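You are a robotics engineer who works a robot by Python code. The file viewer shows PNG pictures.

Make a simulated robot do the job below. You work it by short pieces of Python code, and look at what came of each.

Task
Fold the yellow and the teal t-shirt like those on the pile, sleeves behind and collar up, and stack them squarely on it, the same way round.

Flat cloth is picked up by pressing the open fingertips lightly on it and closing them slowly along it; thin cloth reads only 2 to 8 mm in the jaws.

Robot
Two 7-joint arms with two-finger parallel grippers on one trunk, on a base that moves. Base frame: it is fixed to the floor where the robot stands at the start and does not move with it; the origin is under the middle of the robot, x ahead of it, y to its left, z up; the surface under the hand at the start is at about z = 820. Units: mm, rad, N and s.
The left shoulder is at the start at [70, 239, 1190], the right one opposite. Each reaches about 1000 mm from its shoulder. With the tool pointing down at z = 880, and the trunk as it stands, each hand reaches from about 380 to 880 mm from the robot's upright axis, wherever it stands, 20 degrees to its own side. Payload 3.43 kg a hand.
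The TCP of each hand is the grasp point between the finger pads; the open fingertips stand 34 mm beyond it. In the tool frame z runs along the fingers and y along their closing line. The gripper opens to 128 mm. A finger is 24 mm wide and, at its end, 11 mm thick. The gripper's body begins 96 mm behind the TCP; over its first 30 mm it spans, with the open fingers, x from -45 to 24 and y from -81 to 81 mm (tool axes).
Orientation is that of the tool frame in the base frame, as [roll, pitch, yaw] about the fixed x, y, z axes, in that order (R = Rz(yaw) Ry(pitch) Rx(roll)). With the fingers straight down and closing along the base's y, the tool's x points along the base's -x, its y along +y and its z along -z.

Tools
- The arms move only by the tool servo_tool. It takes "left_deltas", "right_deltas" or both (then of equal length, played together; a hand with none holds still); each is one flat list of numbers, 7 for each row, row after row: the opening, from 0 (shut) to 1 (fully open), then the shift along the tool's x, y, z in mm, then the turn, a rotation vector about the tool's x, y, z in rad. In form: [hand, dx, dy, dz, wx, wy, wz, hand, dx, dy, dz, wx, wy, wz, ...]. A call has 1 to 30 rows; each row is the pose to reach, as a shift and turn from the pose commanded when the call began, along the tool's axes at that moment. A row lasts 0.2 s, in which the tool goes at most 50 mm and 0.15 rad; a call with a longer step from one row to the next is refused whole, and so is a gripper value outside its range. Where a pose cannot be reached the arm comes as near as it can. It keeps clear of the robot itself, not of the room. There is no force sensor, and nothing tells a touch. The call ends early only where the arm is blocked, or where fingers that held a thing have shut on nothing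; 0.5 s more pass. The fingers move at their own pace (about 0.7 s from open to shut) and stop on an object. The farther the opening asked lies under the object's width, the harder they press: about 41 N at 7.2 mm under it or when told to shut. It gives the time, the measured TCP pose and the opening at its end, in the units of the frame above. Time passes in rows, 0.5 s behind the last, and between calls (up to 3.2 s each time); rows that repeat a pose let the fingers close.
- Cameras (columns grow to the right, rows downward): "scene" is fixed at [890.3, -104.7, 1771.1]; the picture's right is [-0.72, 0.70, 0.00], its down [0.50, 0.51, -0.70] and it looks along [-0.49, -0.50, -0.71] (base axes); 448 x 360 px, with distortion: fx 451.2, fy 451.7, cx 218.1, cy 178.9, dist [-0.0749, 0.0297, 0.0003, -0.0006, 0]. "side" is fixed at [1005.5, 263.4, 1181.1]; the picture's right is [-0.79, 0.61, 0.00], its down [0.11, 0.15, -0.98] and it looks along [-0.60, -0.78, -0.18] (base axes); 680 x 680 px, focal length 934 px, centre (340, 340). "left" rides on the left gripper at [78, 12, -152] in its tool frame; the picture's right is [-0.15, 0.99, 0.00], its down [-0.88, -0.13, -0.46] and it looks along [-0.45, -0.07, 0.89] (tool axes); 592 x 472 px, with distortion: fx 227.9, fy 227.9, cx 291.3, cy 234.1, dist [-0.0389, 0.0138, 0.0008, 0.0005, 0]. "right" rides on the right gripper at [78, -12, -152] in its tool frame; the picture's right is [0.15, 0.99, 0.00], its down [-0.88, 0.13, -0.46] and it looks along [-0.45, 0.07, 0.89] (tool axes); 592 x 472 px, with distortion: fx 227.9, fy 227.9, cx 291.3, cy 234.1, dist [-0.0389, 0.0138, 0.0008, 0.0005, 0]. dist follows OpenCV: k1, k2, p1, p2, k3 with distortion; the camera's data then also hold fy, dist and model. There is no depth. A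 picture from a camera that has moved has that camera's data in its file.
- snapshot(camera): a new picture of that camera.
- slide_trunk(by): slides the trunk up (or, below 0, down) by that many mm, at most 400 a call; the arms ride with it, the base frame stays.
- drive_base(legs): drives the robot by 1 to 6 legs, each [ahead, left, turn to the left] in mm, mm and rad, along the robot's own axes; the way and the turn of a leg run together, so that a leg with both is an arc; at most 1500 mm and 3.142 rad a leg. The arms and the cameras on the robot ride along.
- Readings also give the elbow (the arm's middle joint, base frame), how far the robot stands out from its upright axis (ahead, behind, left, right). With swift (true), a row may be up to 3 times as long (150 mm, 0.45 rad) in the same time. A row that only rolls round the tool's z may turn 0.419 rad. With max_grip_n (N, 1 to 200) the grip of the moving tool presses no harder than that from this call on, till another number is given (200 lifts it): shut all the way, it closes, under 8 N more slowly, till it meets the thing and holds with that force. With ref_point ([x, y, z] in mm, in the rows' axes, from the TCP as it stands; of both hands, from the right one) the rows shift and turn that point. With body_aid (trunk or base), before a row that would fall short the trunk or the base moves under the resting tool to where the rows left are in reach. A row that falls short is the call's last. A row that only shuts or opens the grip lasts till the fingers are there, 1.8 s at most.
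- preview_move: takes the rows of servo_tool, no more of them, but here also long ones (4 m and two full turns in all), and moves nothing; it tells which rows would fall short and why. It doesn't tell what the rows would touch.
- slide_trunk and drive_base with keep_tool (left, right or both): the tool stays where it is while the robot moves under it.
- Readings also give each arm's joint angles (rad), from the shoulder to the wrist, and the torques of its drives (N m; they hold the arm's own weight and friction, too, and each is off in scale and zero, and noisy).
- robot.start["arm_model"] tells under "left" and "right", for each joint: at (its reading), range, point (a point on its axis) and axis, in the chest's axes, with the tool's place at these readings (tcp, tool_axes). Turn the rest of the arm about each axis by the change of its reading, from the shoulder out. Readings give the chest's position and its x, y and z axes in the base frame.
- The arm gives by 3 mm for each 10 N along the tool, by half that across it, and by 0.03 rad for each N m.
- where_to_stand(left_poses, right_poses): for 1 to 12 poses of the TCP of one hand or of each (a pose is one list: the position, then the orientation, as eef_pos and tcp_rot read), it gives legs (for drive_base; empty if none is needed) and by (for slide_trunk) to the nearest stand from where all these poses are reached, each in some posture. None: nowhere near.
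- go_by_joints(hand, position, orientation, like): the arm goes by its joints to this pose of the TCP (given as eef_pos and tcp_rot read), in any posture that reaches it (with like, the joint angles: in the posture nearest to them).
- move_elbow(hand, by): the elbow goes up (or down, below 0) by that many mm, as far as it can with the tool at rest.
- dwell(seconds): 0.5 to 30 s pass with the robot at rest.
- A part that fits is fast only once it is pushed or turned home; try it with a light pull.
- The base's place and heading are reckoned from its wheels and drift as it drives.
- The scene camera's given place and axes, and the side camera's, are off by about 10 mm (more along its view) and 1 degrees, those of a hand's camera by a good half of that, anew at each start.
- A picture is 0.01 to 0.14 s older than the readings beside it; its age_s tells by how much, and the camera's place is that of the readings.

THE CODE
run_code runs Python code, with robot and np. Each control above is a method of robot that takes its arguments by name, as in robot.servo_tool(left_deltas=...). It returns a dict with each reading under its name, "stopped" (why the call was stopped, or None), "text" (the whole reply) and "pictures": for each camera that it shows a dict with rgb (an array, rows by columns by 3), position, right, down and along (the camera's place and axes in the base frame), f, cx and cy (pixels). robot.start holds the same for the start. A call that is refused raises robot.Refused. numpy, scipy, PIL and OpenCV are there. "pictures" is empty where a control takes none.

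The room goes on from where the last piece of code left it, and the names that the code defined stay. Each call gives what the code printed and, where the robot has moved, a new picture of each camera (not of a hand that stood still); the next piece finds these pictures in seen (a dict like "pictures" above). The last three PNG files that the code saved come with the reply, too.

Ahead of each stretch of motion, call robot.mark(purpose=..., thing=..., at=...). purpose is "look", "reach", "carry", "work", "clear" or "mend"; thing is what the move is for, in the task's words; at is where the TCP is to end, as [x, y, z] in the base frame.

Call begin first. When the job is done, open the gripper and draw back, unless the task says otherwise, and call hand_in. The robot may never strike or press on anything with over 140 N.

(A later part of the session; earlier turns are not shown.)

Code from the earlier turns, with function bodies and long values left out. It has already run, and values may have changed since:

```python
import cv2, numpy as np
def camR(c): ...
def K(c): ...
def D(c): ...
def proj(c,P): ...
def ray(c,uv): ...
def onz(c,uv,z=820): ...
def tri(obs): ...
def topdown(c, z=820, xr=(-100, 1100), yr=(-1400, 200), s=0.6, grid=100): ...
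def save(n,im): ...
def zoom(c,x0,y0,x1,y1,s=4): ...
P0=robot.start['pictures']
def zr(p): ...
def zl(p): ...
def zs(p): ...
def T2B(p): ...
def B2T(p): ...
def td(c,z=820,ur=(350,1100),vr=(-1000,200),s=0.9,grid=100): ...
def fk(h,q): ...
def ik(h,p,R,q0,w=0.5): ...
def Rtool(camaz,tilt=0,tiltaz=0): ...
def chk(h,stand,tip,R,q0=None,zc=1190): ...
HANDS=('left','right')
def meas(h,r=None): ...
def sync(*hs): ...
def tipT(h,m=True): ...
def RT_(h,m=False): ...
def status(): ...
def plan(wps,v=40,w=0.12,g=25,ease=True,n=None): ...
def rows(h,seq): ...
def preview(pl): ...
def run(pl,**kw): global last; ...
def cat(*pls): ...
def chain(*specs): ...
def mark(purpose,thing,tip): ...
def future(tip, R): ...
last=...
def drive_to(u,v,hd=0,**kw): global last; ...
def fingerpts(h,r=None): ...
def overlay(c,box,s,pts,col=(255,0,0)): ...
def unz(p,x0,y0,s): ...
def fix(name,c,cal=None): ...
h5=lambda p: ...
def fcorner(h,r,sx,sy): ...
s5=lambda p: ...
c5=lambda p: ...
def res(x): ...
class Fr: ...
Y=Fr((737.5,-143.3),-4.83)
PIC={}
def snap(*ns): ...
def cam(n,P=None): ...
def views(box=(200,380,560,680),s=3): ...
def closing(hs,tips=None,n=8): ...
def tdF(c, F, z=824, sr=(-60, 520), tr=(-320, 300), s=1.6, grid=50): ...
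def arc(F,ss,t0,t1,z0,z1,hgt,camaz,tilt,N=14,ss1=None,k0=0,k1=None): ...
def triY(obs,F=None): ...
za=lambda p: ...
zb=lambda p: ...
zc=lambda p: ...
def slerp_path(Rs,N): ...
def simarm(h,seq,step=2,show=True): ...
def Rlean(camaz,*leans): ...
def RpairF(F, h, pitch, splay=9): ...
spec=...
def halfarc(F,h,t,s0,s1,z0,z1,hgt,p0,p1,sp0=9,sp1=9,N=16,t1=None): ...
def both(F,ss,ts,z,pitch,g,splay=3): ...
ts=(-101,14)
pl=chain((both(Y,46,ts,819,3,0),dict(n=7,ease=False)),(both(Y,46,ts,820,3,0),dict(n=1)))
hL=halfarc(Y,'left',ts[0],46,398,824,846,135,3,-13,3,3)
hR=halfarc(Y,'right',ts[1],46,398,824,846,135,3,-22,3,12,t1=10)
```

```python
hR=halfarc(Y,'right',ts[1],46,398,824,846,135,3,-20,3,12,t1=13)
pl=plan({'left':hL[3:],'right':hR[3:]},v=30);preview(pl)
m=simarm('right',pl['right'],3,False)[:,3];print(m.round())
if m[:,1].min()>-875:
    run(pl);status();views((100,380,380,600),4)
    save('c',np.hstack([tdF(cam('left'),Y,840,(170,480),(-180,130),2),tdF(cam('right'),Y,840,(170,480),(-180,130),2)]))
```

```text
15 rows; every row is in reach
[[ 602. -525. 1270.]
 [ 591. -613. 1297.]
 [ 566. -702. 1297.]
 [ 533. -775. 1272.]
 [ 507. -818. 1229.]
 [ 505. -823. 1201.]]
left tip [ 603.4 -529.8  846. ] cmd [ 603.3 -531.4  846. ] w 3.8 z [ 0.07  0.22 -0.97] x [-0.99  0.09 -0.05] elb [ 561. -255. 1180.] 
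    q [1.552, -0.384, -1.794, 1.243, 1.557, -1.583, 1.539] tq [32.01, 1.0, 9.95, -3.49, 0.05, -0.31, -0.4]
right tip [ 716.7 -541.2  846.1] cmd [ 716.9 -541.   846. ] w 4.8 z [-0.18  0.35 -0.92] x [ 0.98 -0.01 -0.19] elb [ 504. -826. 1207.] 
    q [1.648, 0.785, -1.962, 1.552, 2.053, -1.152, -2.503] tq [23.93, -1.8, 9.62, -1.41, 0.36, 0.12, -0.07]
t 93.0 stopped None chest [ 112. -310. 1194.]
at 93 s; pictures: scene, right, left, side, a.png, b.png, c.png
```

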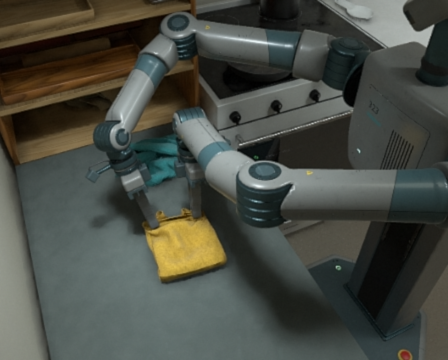

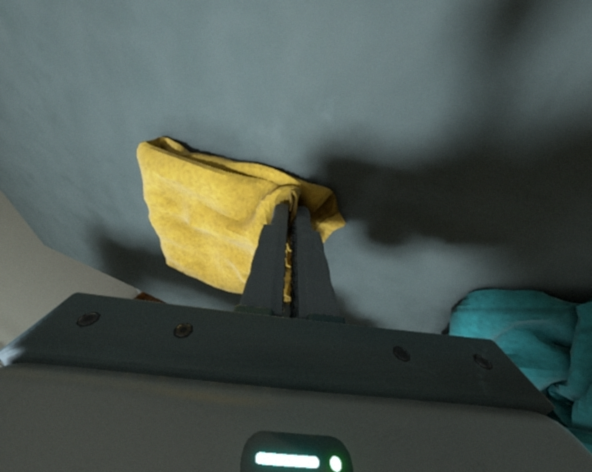

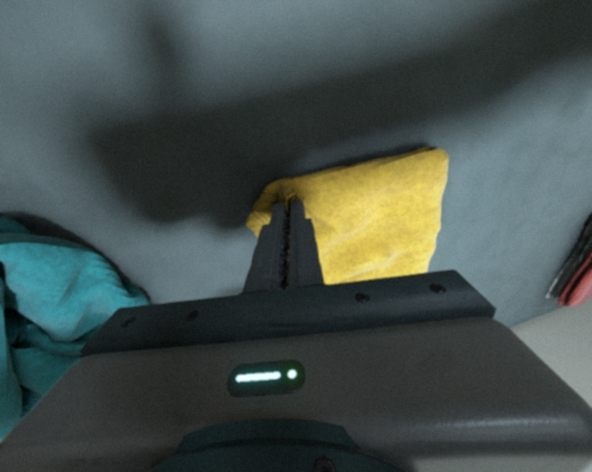

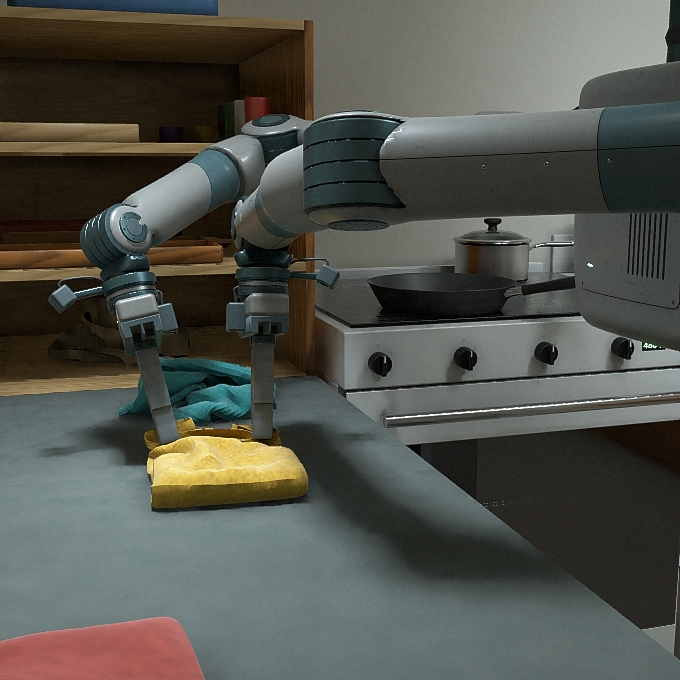

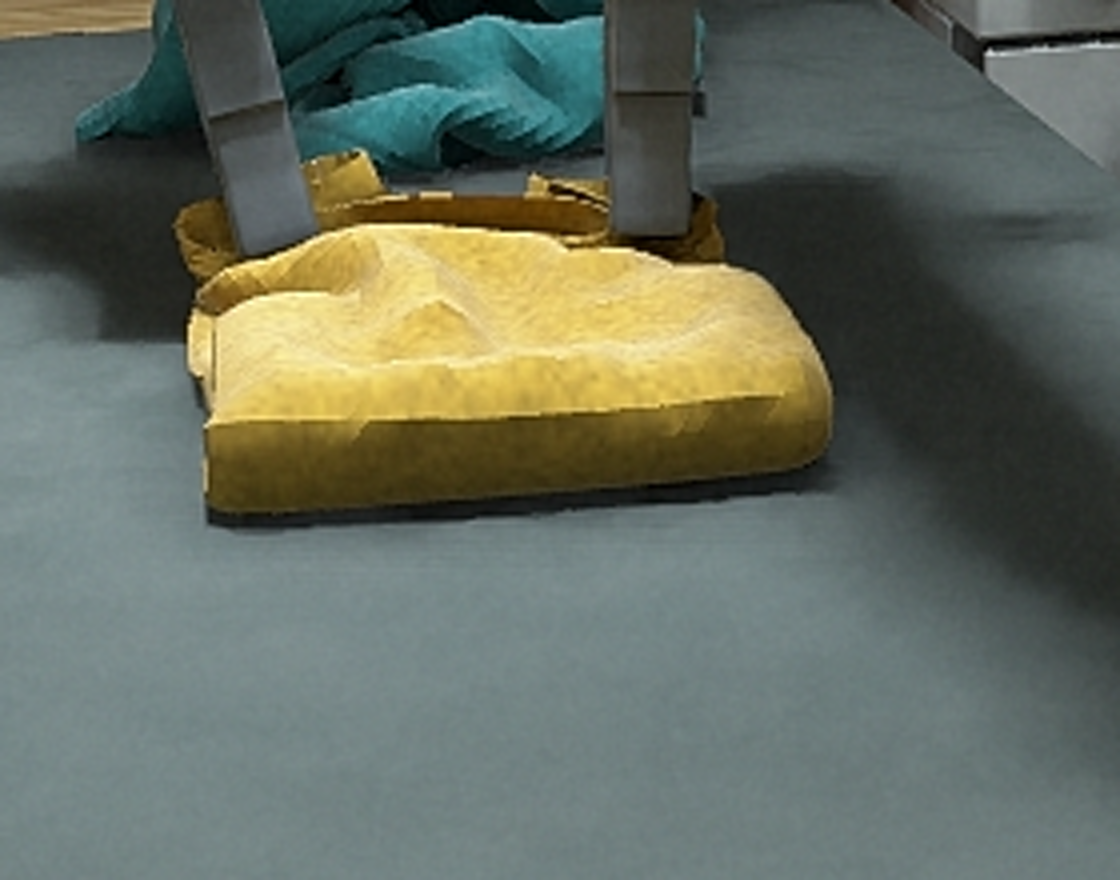

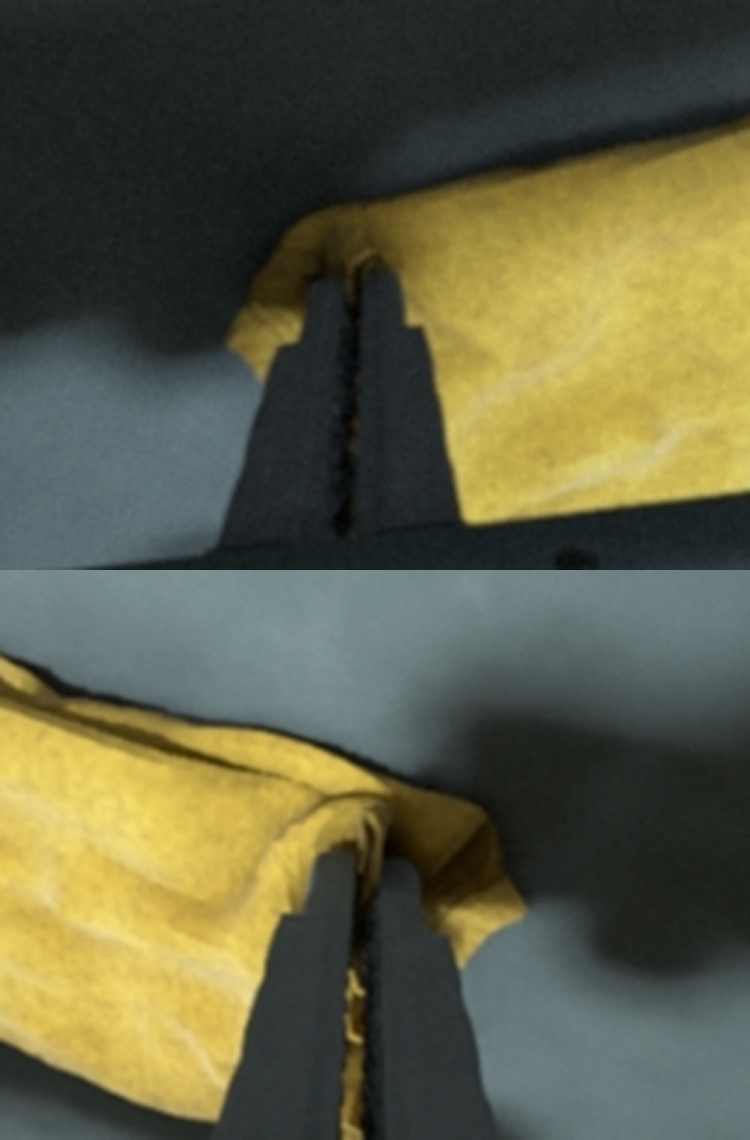

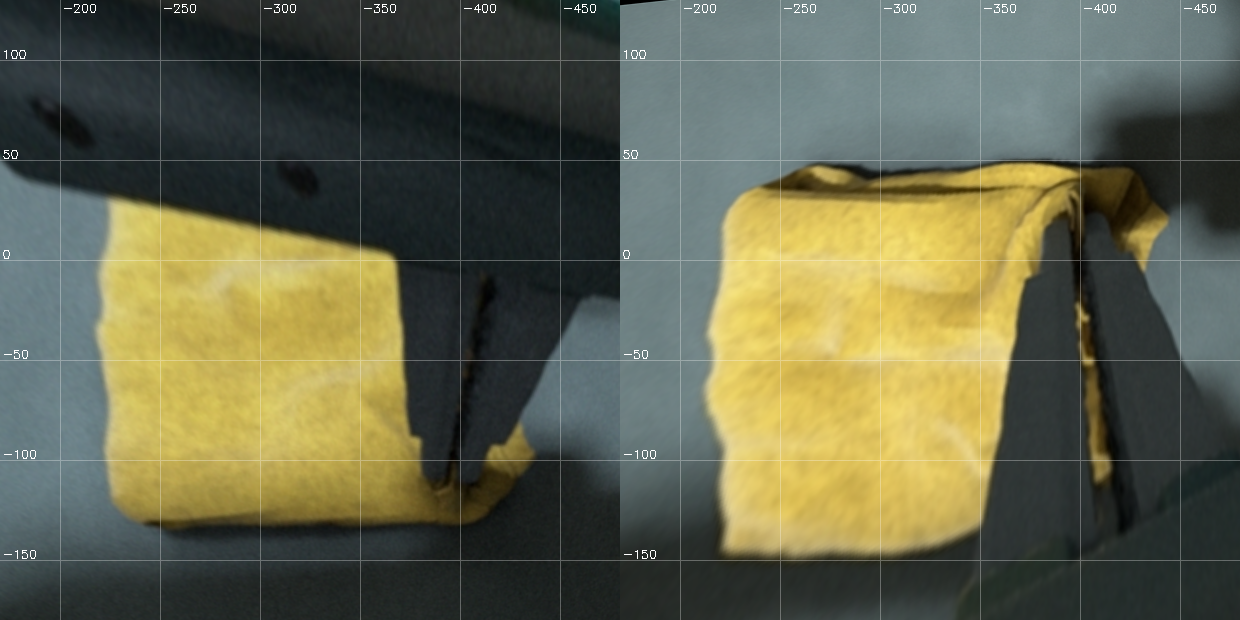

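```python
mark('reach','folded yellow t-shirt',Y(238,-44,890))
pl=chain(({'left':[(Y(404,ts[0],848),RpairF(Y,'left',-11,3),20)],'right':[(Y(404,13,848),RpairF(Y,'right',-18,11),20)]},dict(n=2)),
 ({'left':[(Y(408,ts[0],885),RpairF(Y,'left',-7,3),26),(Y(340,-101,905),RpairF(Y,'left',0,3),34),(Y(238,-101,885),RpairF(Y,'left',6,3),40)],
   'right':[(Y(410,14,885),RpairF(Y,'right',-10,8),26),(Y(340,13,905),RpairF(Y,'right',0,4),34),(Y(238,12,885),RpairF(Y,'right',6,3),40)]},dict(v=35)))
preview(pl);run(pl);status();views((100,380,380,600),4)
save('c',np.hstack([tdF(cam('left'),Y,840,(170,480),(-180,130),2),tdF(cam('right'),Y,840,(170,480),(-180,130),2)]))
```

```text
10 rows; every row is in reach
left tip [ 617.2 -370.7  885. ] cmd [ 616.8 -372.   885. ] w 38.8 z [ 0.05 -0.11 -0.99] x [-1.    0.08 -0.05] elb [ 600.   -5. 1187.] 
    q [1.56, 0.216, -1.667, 1.89, 1.468, -1.379, 1.597] tq [34.83, 0.87, 10.11, -2.78, -0.13, 0.27, -0.37]
right tip [ 728.5 -381.4  884.7] cmd [ 729.4 -381.5  885. ] w 40.8 z [-0.06 -0.1  -0.99] x [ 0.99 -0.09 -0.05] elb [ 591. -632. 1281.] 
    q [1.812, 0.272, -2.056, 1.557, 1.843, -1.281, -1.881] tq [27.98, -0.14, 8.3, -2.44, -0.05, -0.06, -0.02]
t 96.5 stopped None chest [ 112. -308. 1194.]
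at 96 s; pictures: scene, right, left, side, a.png, b.png, c.png
```

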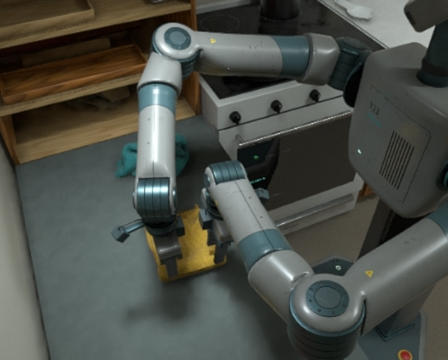

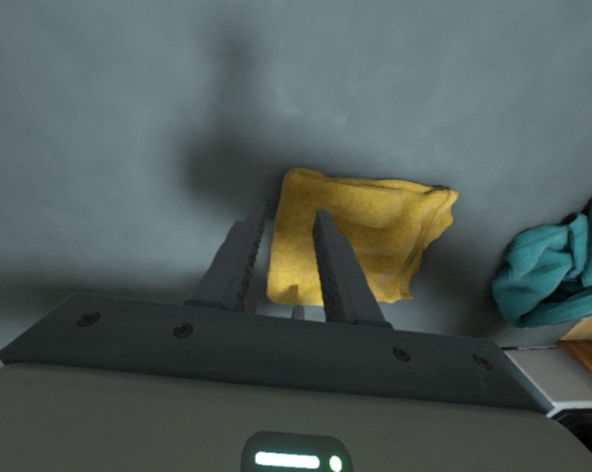

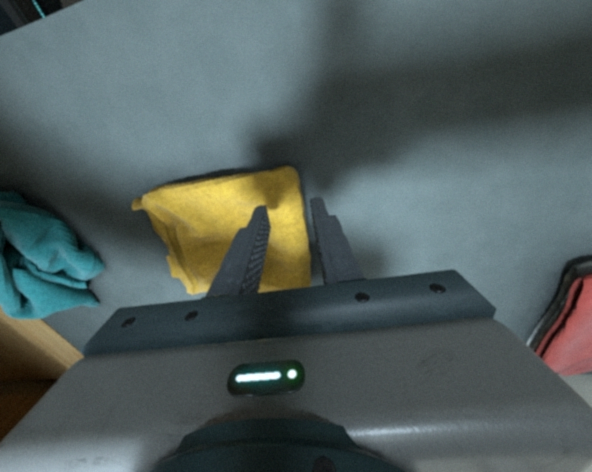

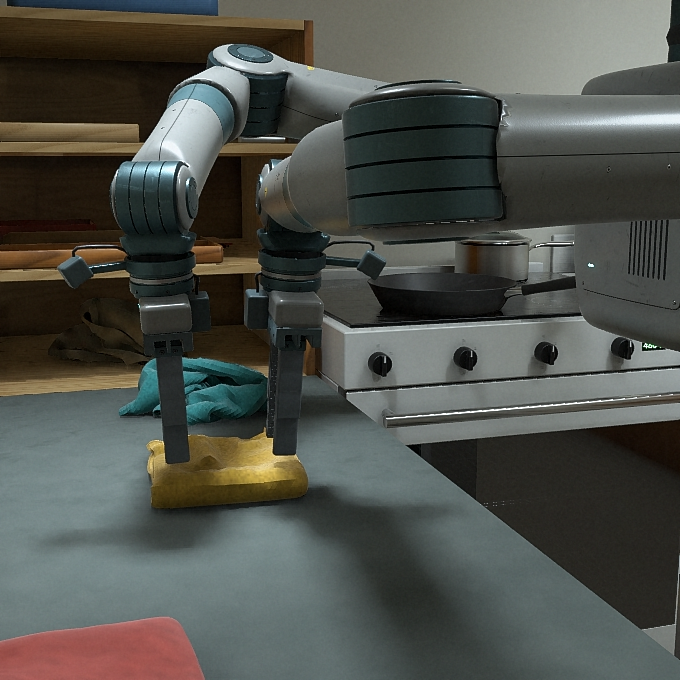

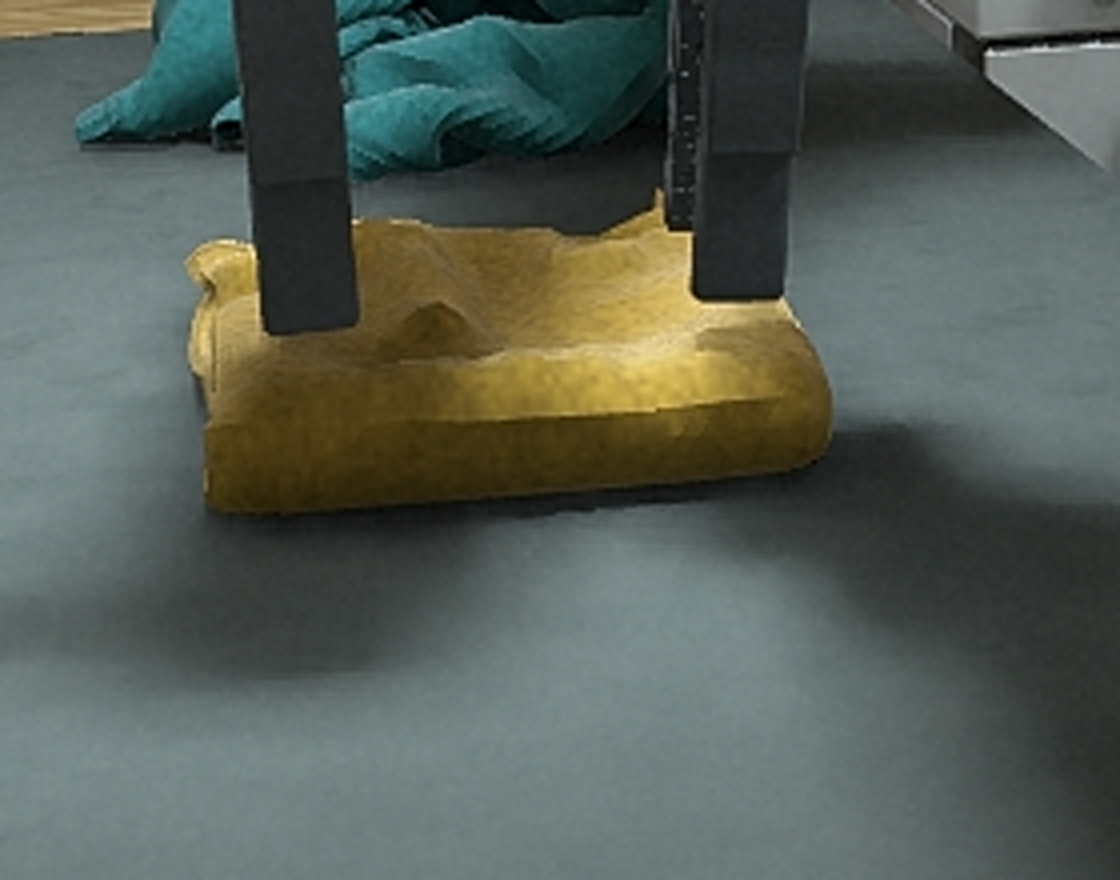

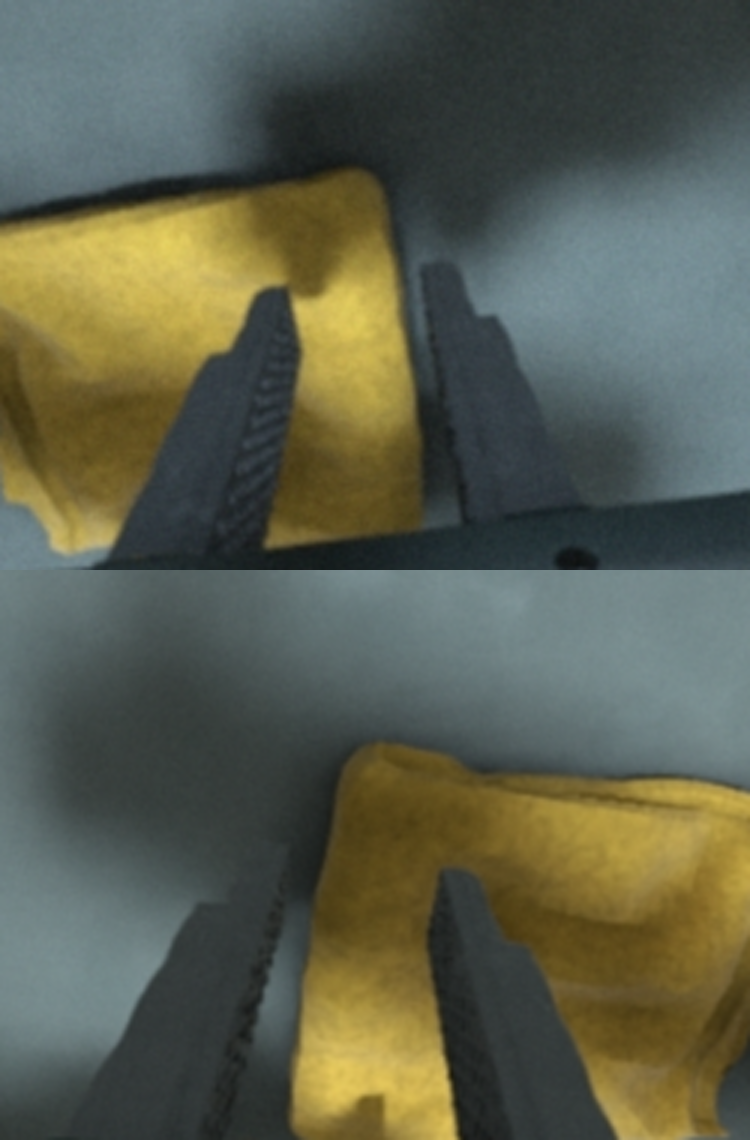

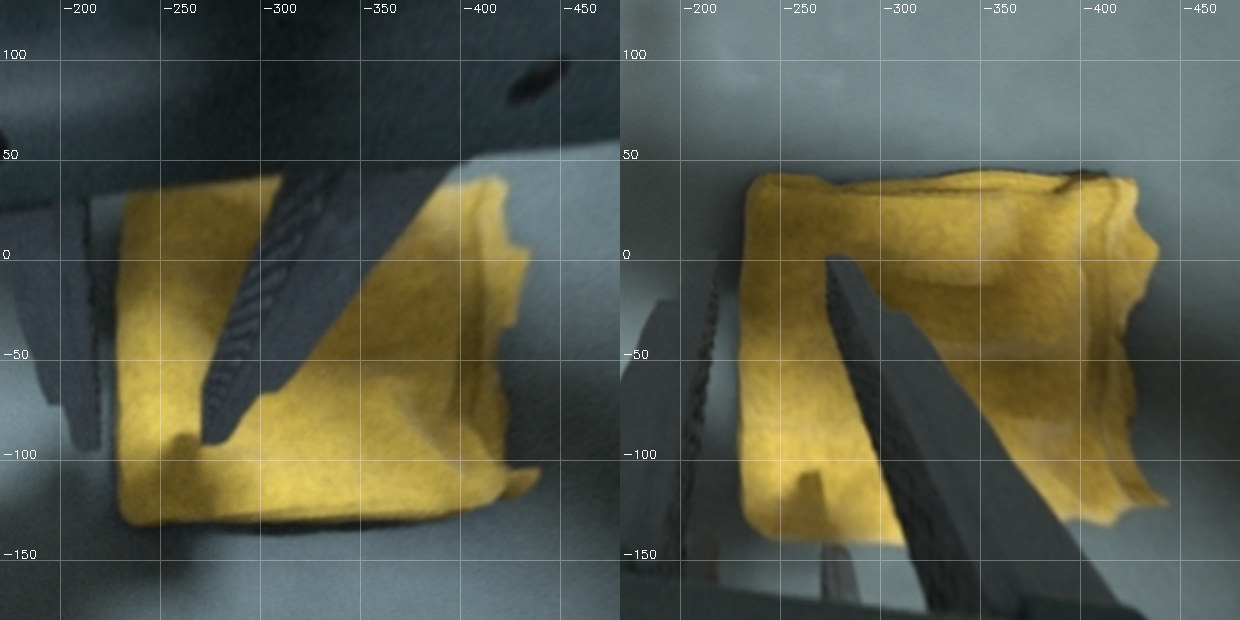

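```python
PK=dict(PIC)
save('a',np.hstack([td(cam('left',P0),853,(720,1060),(-130,180),2,50),td(cam('right',P0),853,(720,1060),(-130,180),2,50)]))
PF=Fr((868,24),2.0-90)   # t axis to the right (-v), s axis toward the robot
print(PF.t,PF.s)
def rotF(F0,F1,f,o):  # frame with interpolated heading at origin o
    return Fr(o,F0.az+(F1.az-F0.az)*f)
def pairpose(F,z,pitch,half=56.5,splay=3,g=0):
    return {'left':(F(0,-half,z),RpairF(F,'left',pitch,splay),g),'right':(F(0,half,z),RpairF(F,'right',pitch,splay),g)}
def pairpath(lst,**kw):
    # lst: (u,v,z,az,pitch)
    o={'left':[],'right':[]}
    for u,v,z,az,pitch in lst:
        pp=pairpose(Fr((u,v),az),z,pitch,**kw)
        for h in HANDS:o[h].append(pp[h])
    return o
def cpt(F,s,t,z): p=F(s,t,z);return (p[0],p[1],p[2])
lift=[cpt(Y,262,-44.5,825)+(Y.az,6),cpt(Y,270,-44.5,900)+(Y.az,4),cpt(Y,300,-44.5,990)+(Y.az,0),cpt(Y,320,-44.5,1070)+(Y.az,0)]
carry=[(690,-350,1085,-25,-10),(740,-200,1090,-50,-25),(800,-70,1090,-72,-38),(880,24,1075,-88,-45)]
lay=[(880,24,1030,-88,-48),(840,23,960,-88,-55),(805,22,900,-88,-60),(795,22,868,-88,-62)]
pl=chain((pairpath(lift),dict(v=40)),(pairpath(carry),dict(v=40)),(pairpath(lay),dict(v=30)));preview(pl)
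```

```text
[ 0.03 -1.    0.  ] [-1.   -0.03  0.  ]
35 rows; every row is in reach
at 96 s; pictures: scene, side, a.png
```

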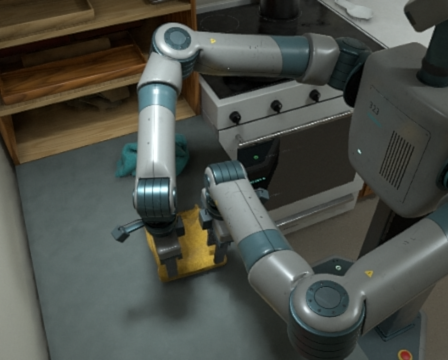

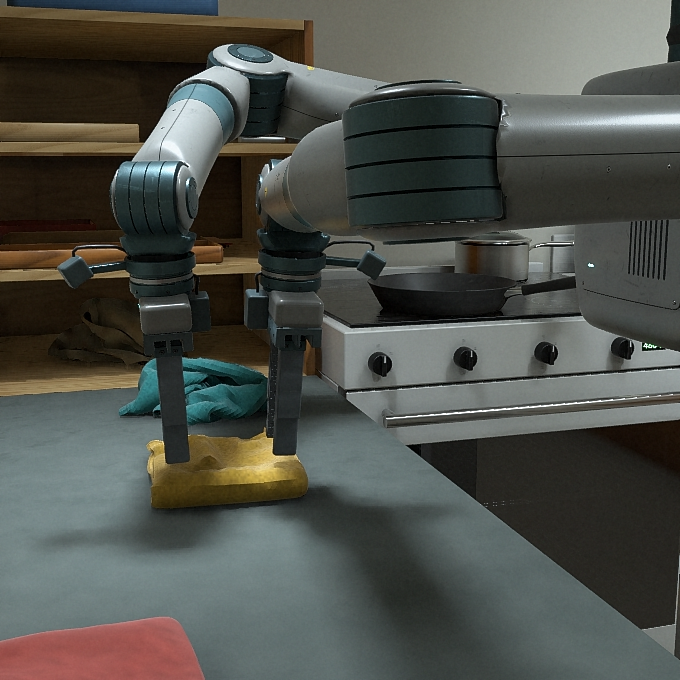

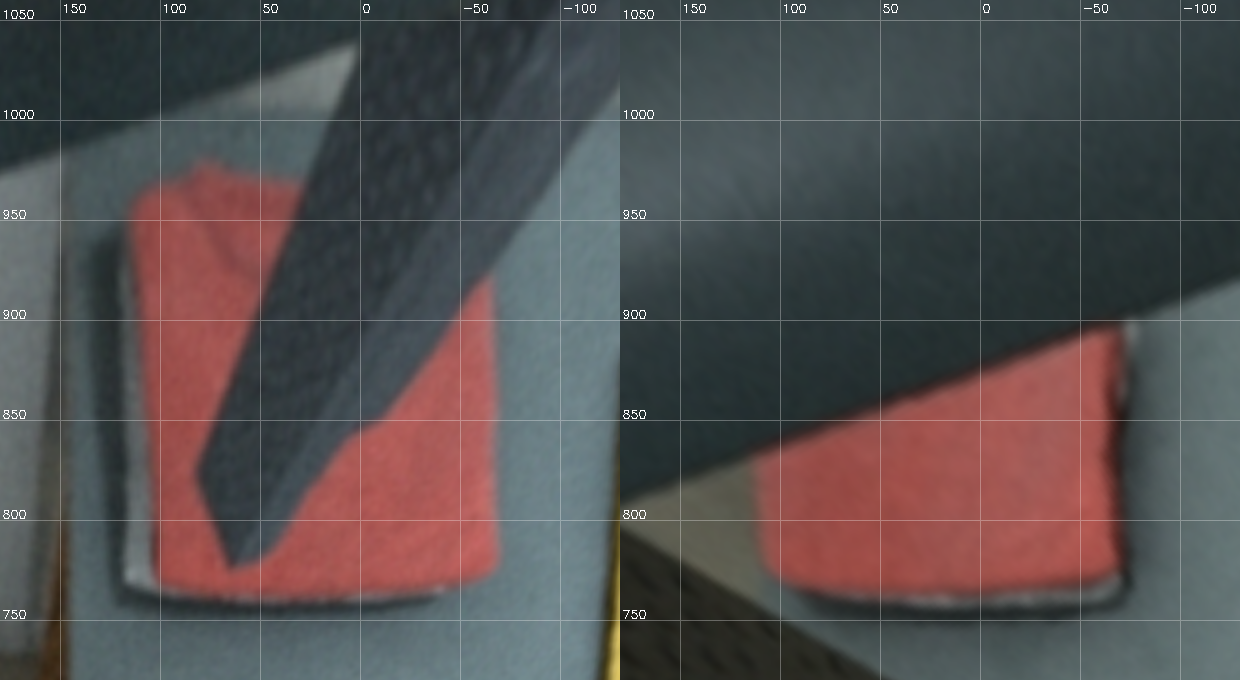

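```python
ts=(-101,12)
mark('reach','folded yellow t-shirt',Y(245,-44,824))
pl=chain((both(Y,245,ts,850,6,42),dict(v=25)),(both(Y,245,ts,822,6,42),dict(n=3)),(both(Y,245,ts,822,6,42),dict(n=1)))
run(pl);status();views((100,400,380,560),4)
```

```text
left tip [ 616.  -378.7  825.9] cmd [ 616.2 -378.9  822. ] w 42.0 z [ 0.05 -0.11 -0.99] x [-1.    0.08 -0.06] elb [ 599.  -14. 1151.] 
    q [1.48, 0.194, -1.737, 1.848, 1.37, -1.311, 1.597] tq [29.38, 1.34, 7.98, -0.88, 0.05, 0.17, -0.37]
right tip [ 728.2 -388.   825.8] cmd [ 728.8 -388.4  822. ] w 41.0 z [-0.06 -0.1  -0.99] x [ 1.   -0.09 -0.05] elb [ 597. -630. 1243.] 
    q [1.723, 0.265, -2.091, 1.531, 1.768, -1.22, -1.873] tq [23.73, -1.17, 6.16, -1.67, 0.07, 0.51, -0.1]
t 97.9 stopped None chest [ 111. -308. 1195.]
at 98 s; pictures: scene, right, left, side, a.png, b.png
```

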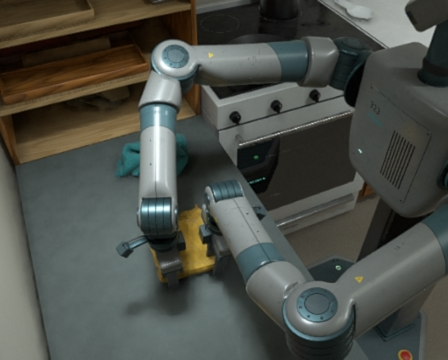

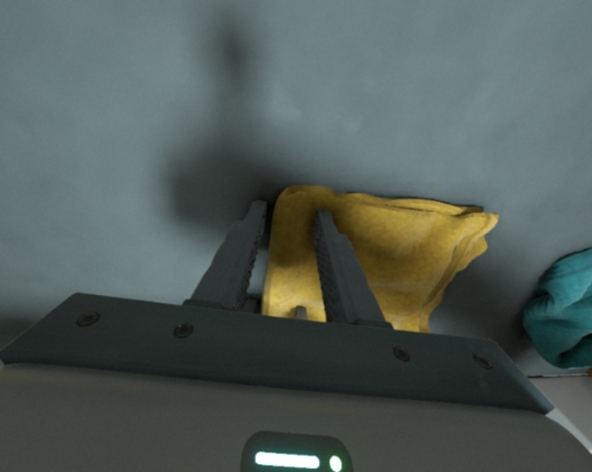

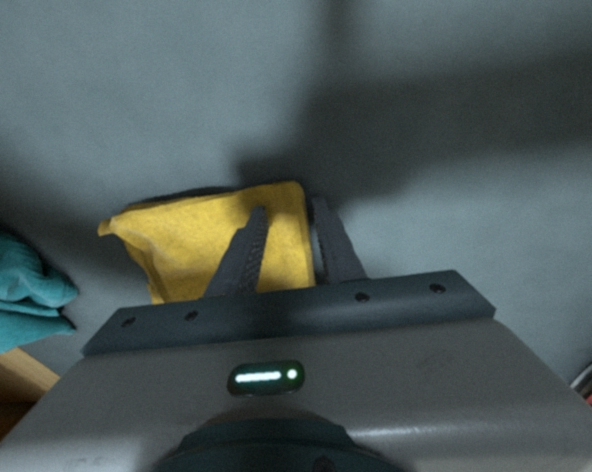

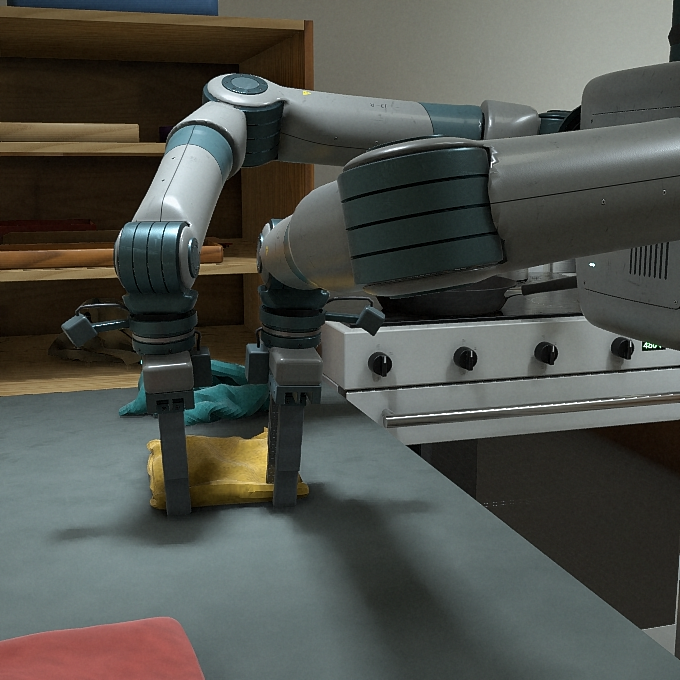

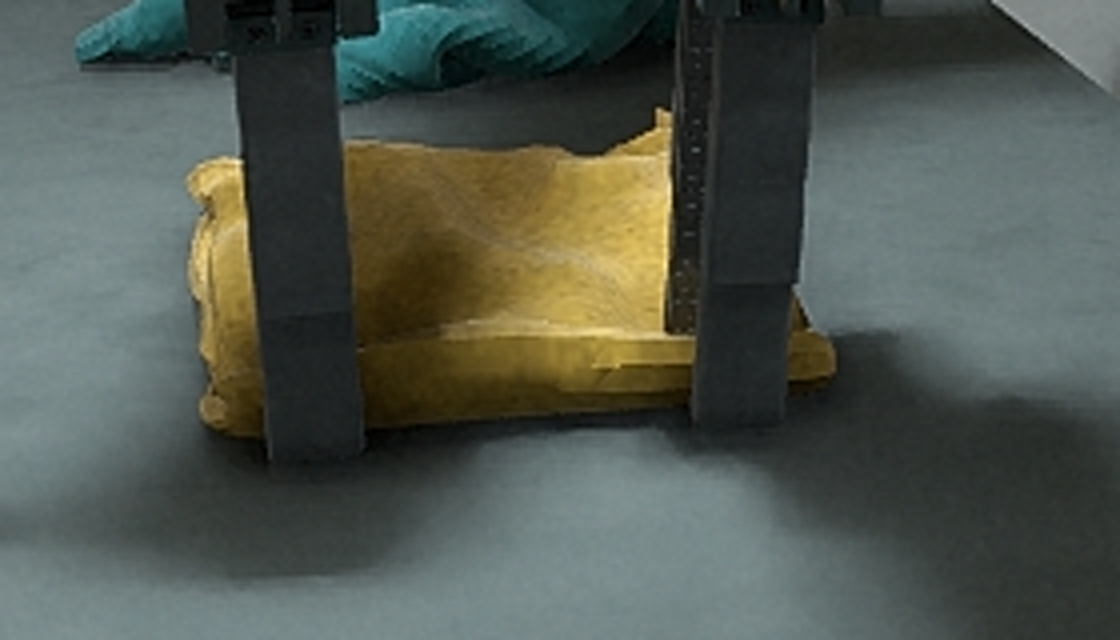

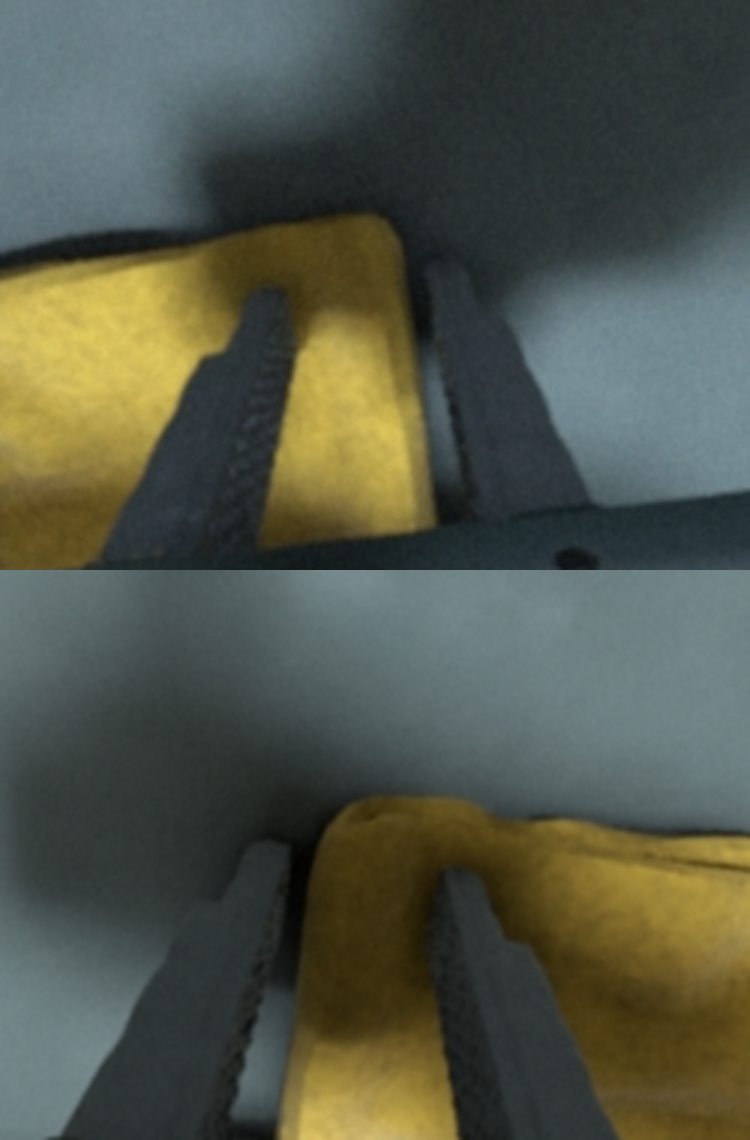

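```python
pl=chain((both(Y,260,ts,824,6,0),dict(n=8,ease=False)),(both(Y,260,ts,825,6,0),dict(n=1)))
run(pl);print(last['left_gripper_width'],last['right_gripper_width'])
mark('carry','folded yellow t-shirt',(795,22,868))
run(plan(pairpath([cpt(Y,264,-44.5,860)+(Y.az,5),cpt(Y,275,-44.5,915)+(Y.az,3)]),v=25));status();views((100,360,380,560),4)
```

```text
7.8 7.5
left tip [ 613.4 -408.5  915.9] cmd [ 613.7 -408.8  915. ] w 7.2 z [ 0.05 -0.06 -1.  ] x [-1.    0.08 -0.06] elb [ 604.  -55. 1211.] 
    q [1.614, 0.099, -1.639, 1.806, 1.534, -1.449, 1.621] tq [36.14, 0.95, 10.45, -2.78, -0.09, 0.29, -0.28]
right tip [ 725.2 -418.5  915.1] cmd [ 726.3 -418.3  915. ] w 7.5 z [-0.05 -0.05 -1.  ] x [ 1.   -0.08 -0.05] elb [ 572. -680. 1300.] 
    q [1.869, 0.391, -2.047, 1.641, 1.864, -1.269, -1.927] tq [27.37, -0.06, 8.65, -3.4, -0.05, 0.03, -0.05]
t 101.7 stopped None chest [ 112. -308. 1194.]
at 102 s; pictures: scene, right, left, side, a.png, b.png
```

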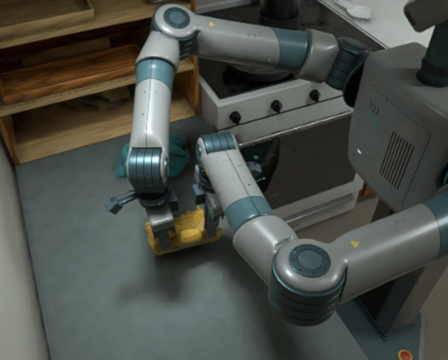

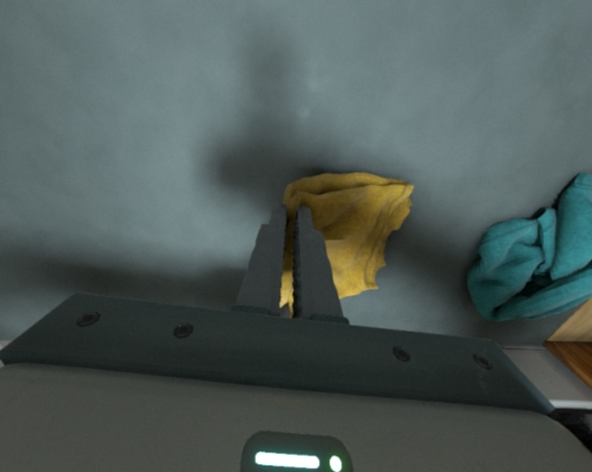

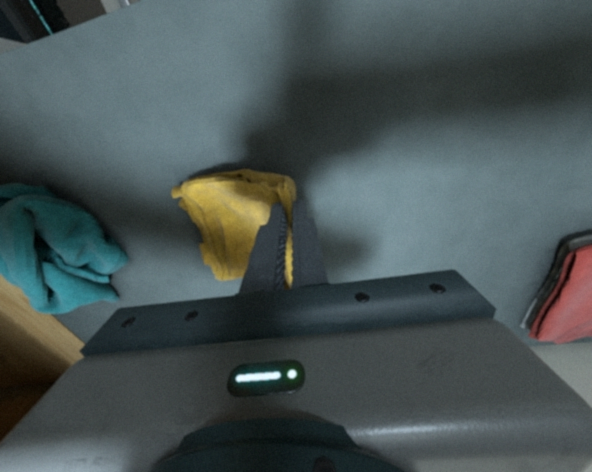

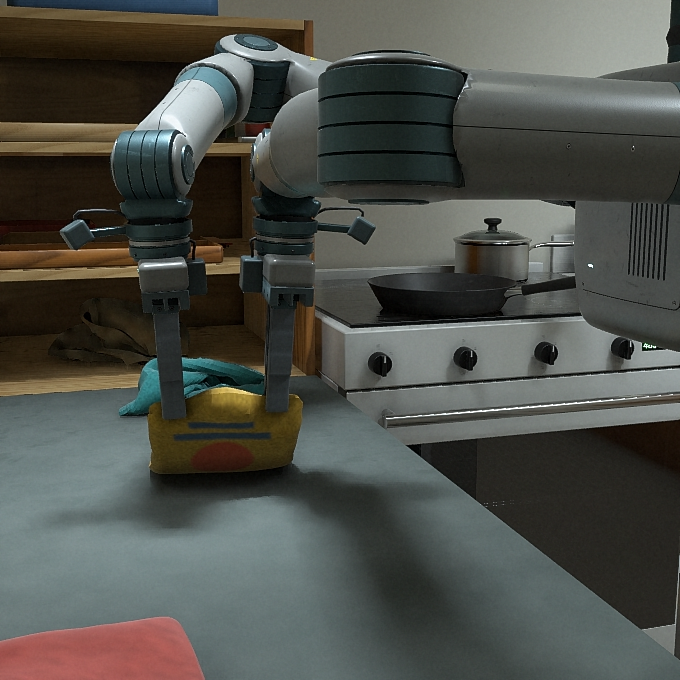

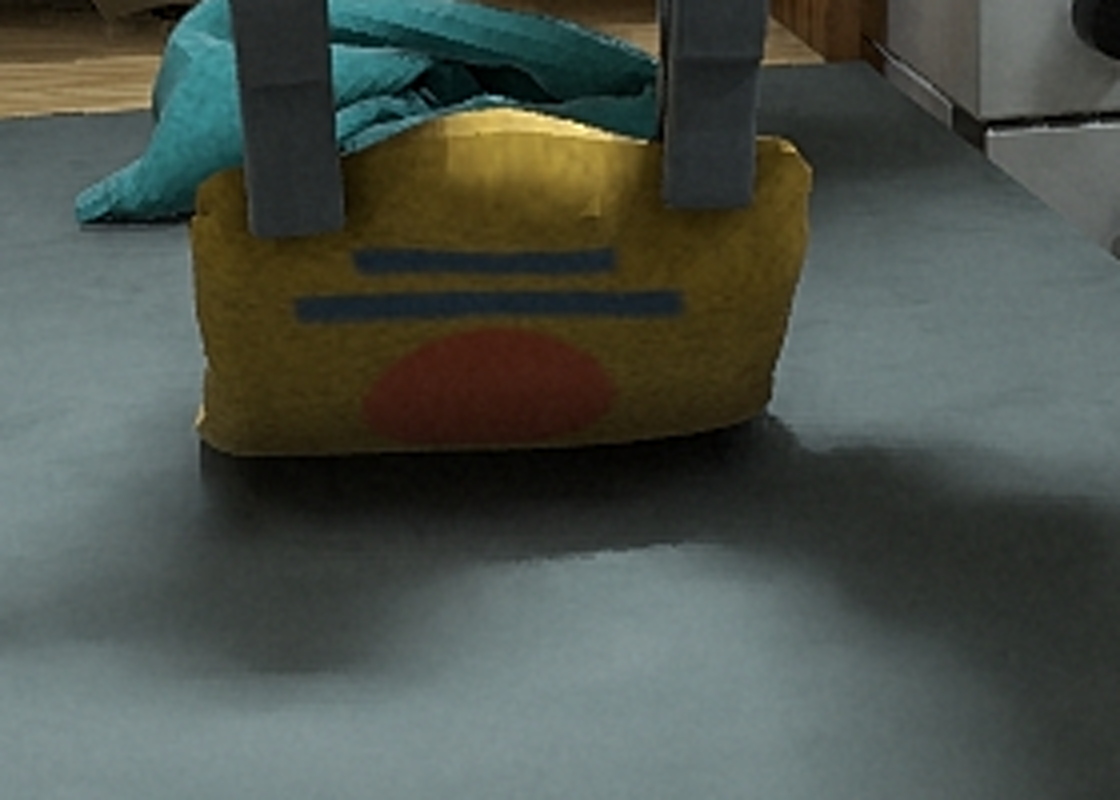

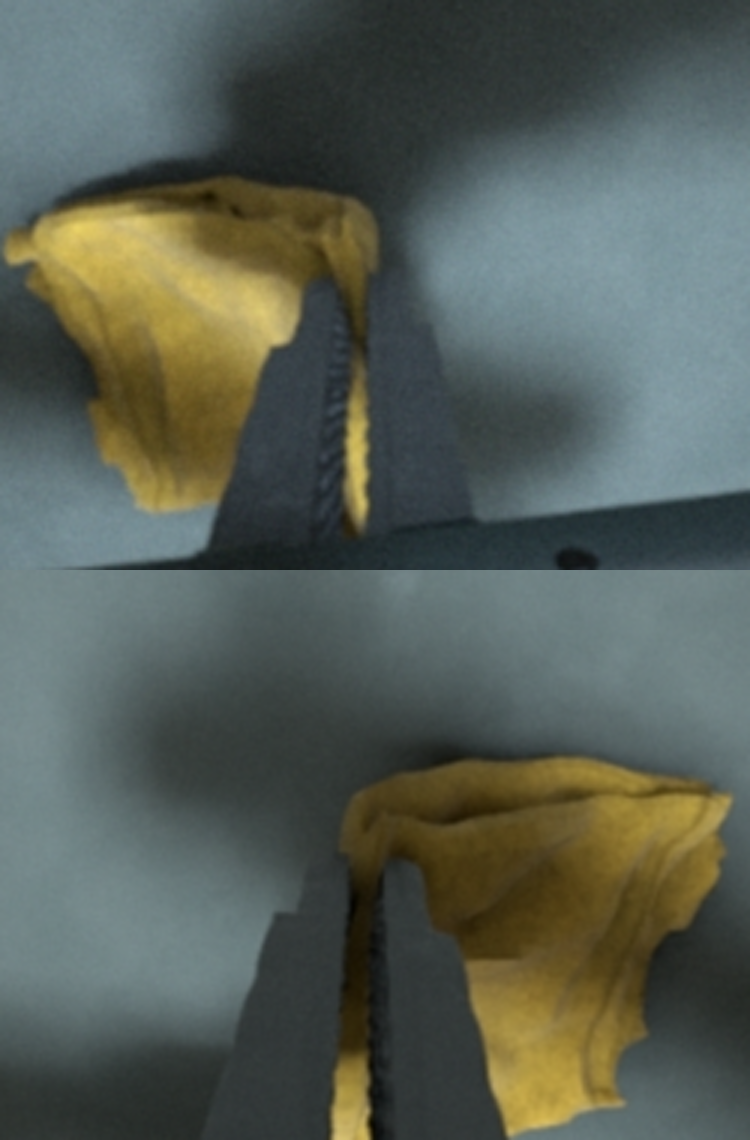

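```python
path=[cpt(Y,305,-44.5,990)+(Y.az,0),cpt(Y,315,-44.5,1050)+(Y.az-3,0),(685,-360,1080,-25,-10),(740,-200,1088,-50,-24),(800,-65,1088,-73,-36),(860,23,1078,-88,-44)]
pl=plan(pairpath(path),v=32,w=0.1);preview(pl);run(pl);status();snap()
save('a',np.hstack([zoom(PIC['left'],150,50,450,330,2.5),zoom(PIC['right'],150,50,450,330,2.5)]))
```

```text
25 rows; every row is in reach
left tip [ 857.6   80.6 1078.2] cmd [ 858.    79.5 1078. ] w 7.0 z [ 0.69 -0.03 -0.72] x [-0.    1.   -0.04] elb [ 402.  294. 1247.] 
    q [1.805, 1.07, -1.667, 1.847, 1.152, -1.091, -0.667] tq [28.83, -1.1, 11.85, -3.22, -1.02, 0.79, -0.45]
right tip [ 860.8  -32.8 1077.9] cmd [ 862.   -33.5 1078. ] w 7.0 z [ 0.69  0.08 -0.72] x [ 0.08 -1.   -0.04] elb [ 540. -365. 1337.] 
    q [1.976, -0.361, -1.974, 1.044, 1.4, -1.098, -0.086] tq [25.63, 6.74, 6.1, -5.41, -0.9, -0.13, 0.08]
t 108.1 stopped None chest [ 112. -304. 1195.]
at 108 s; pictures: scene, right, left, side, a.png
```

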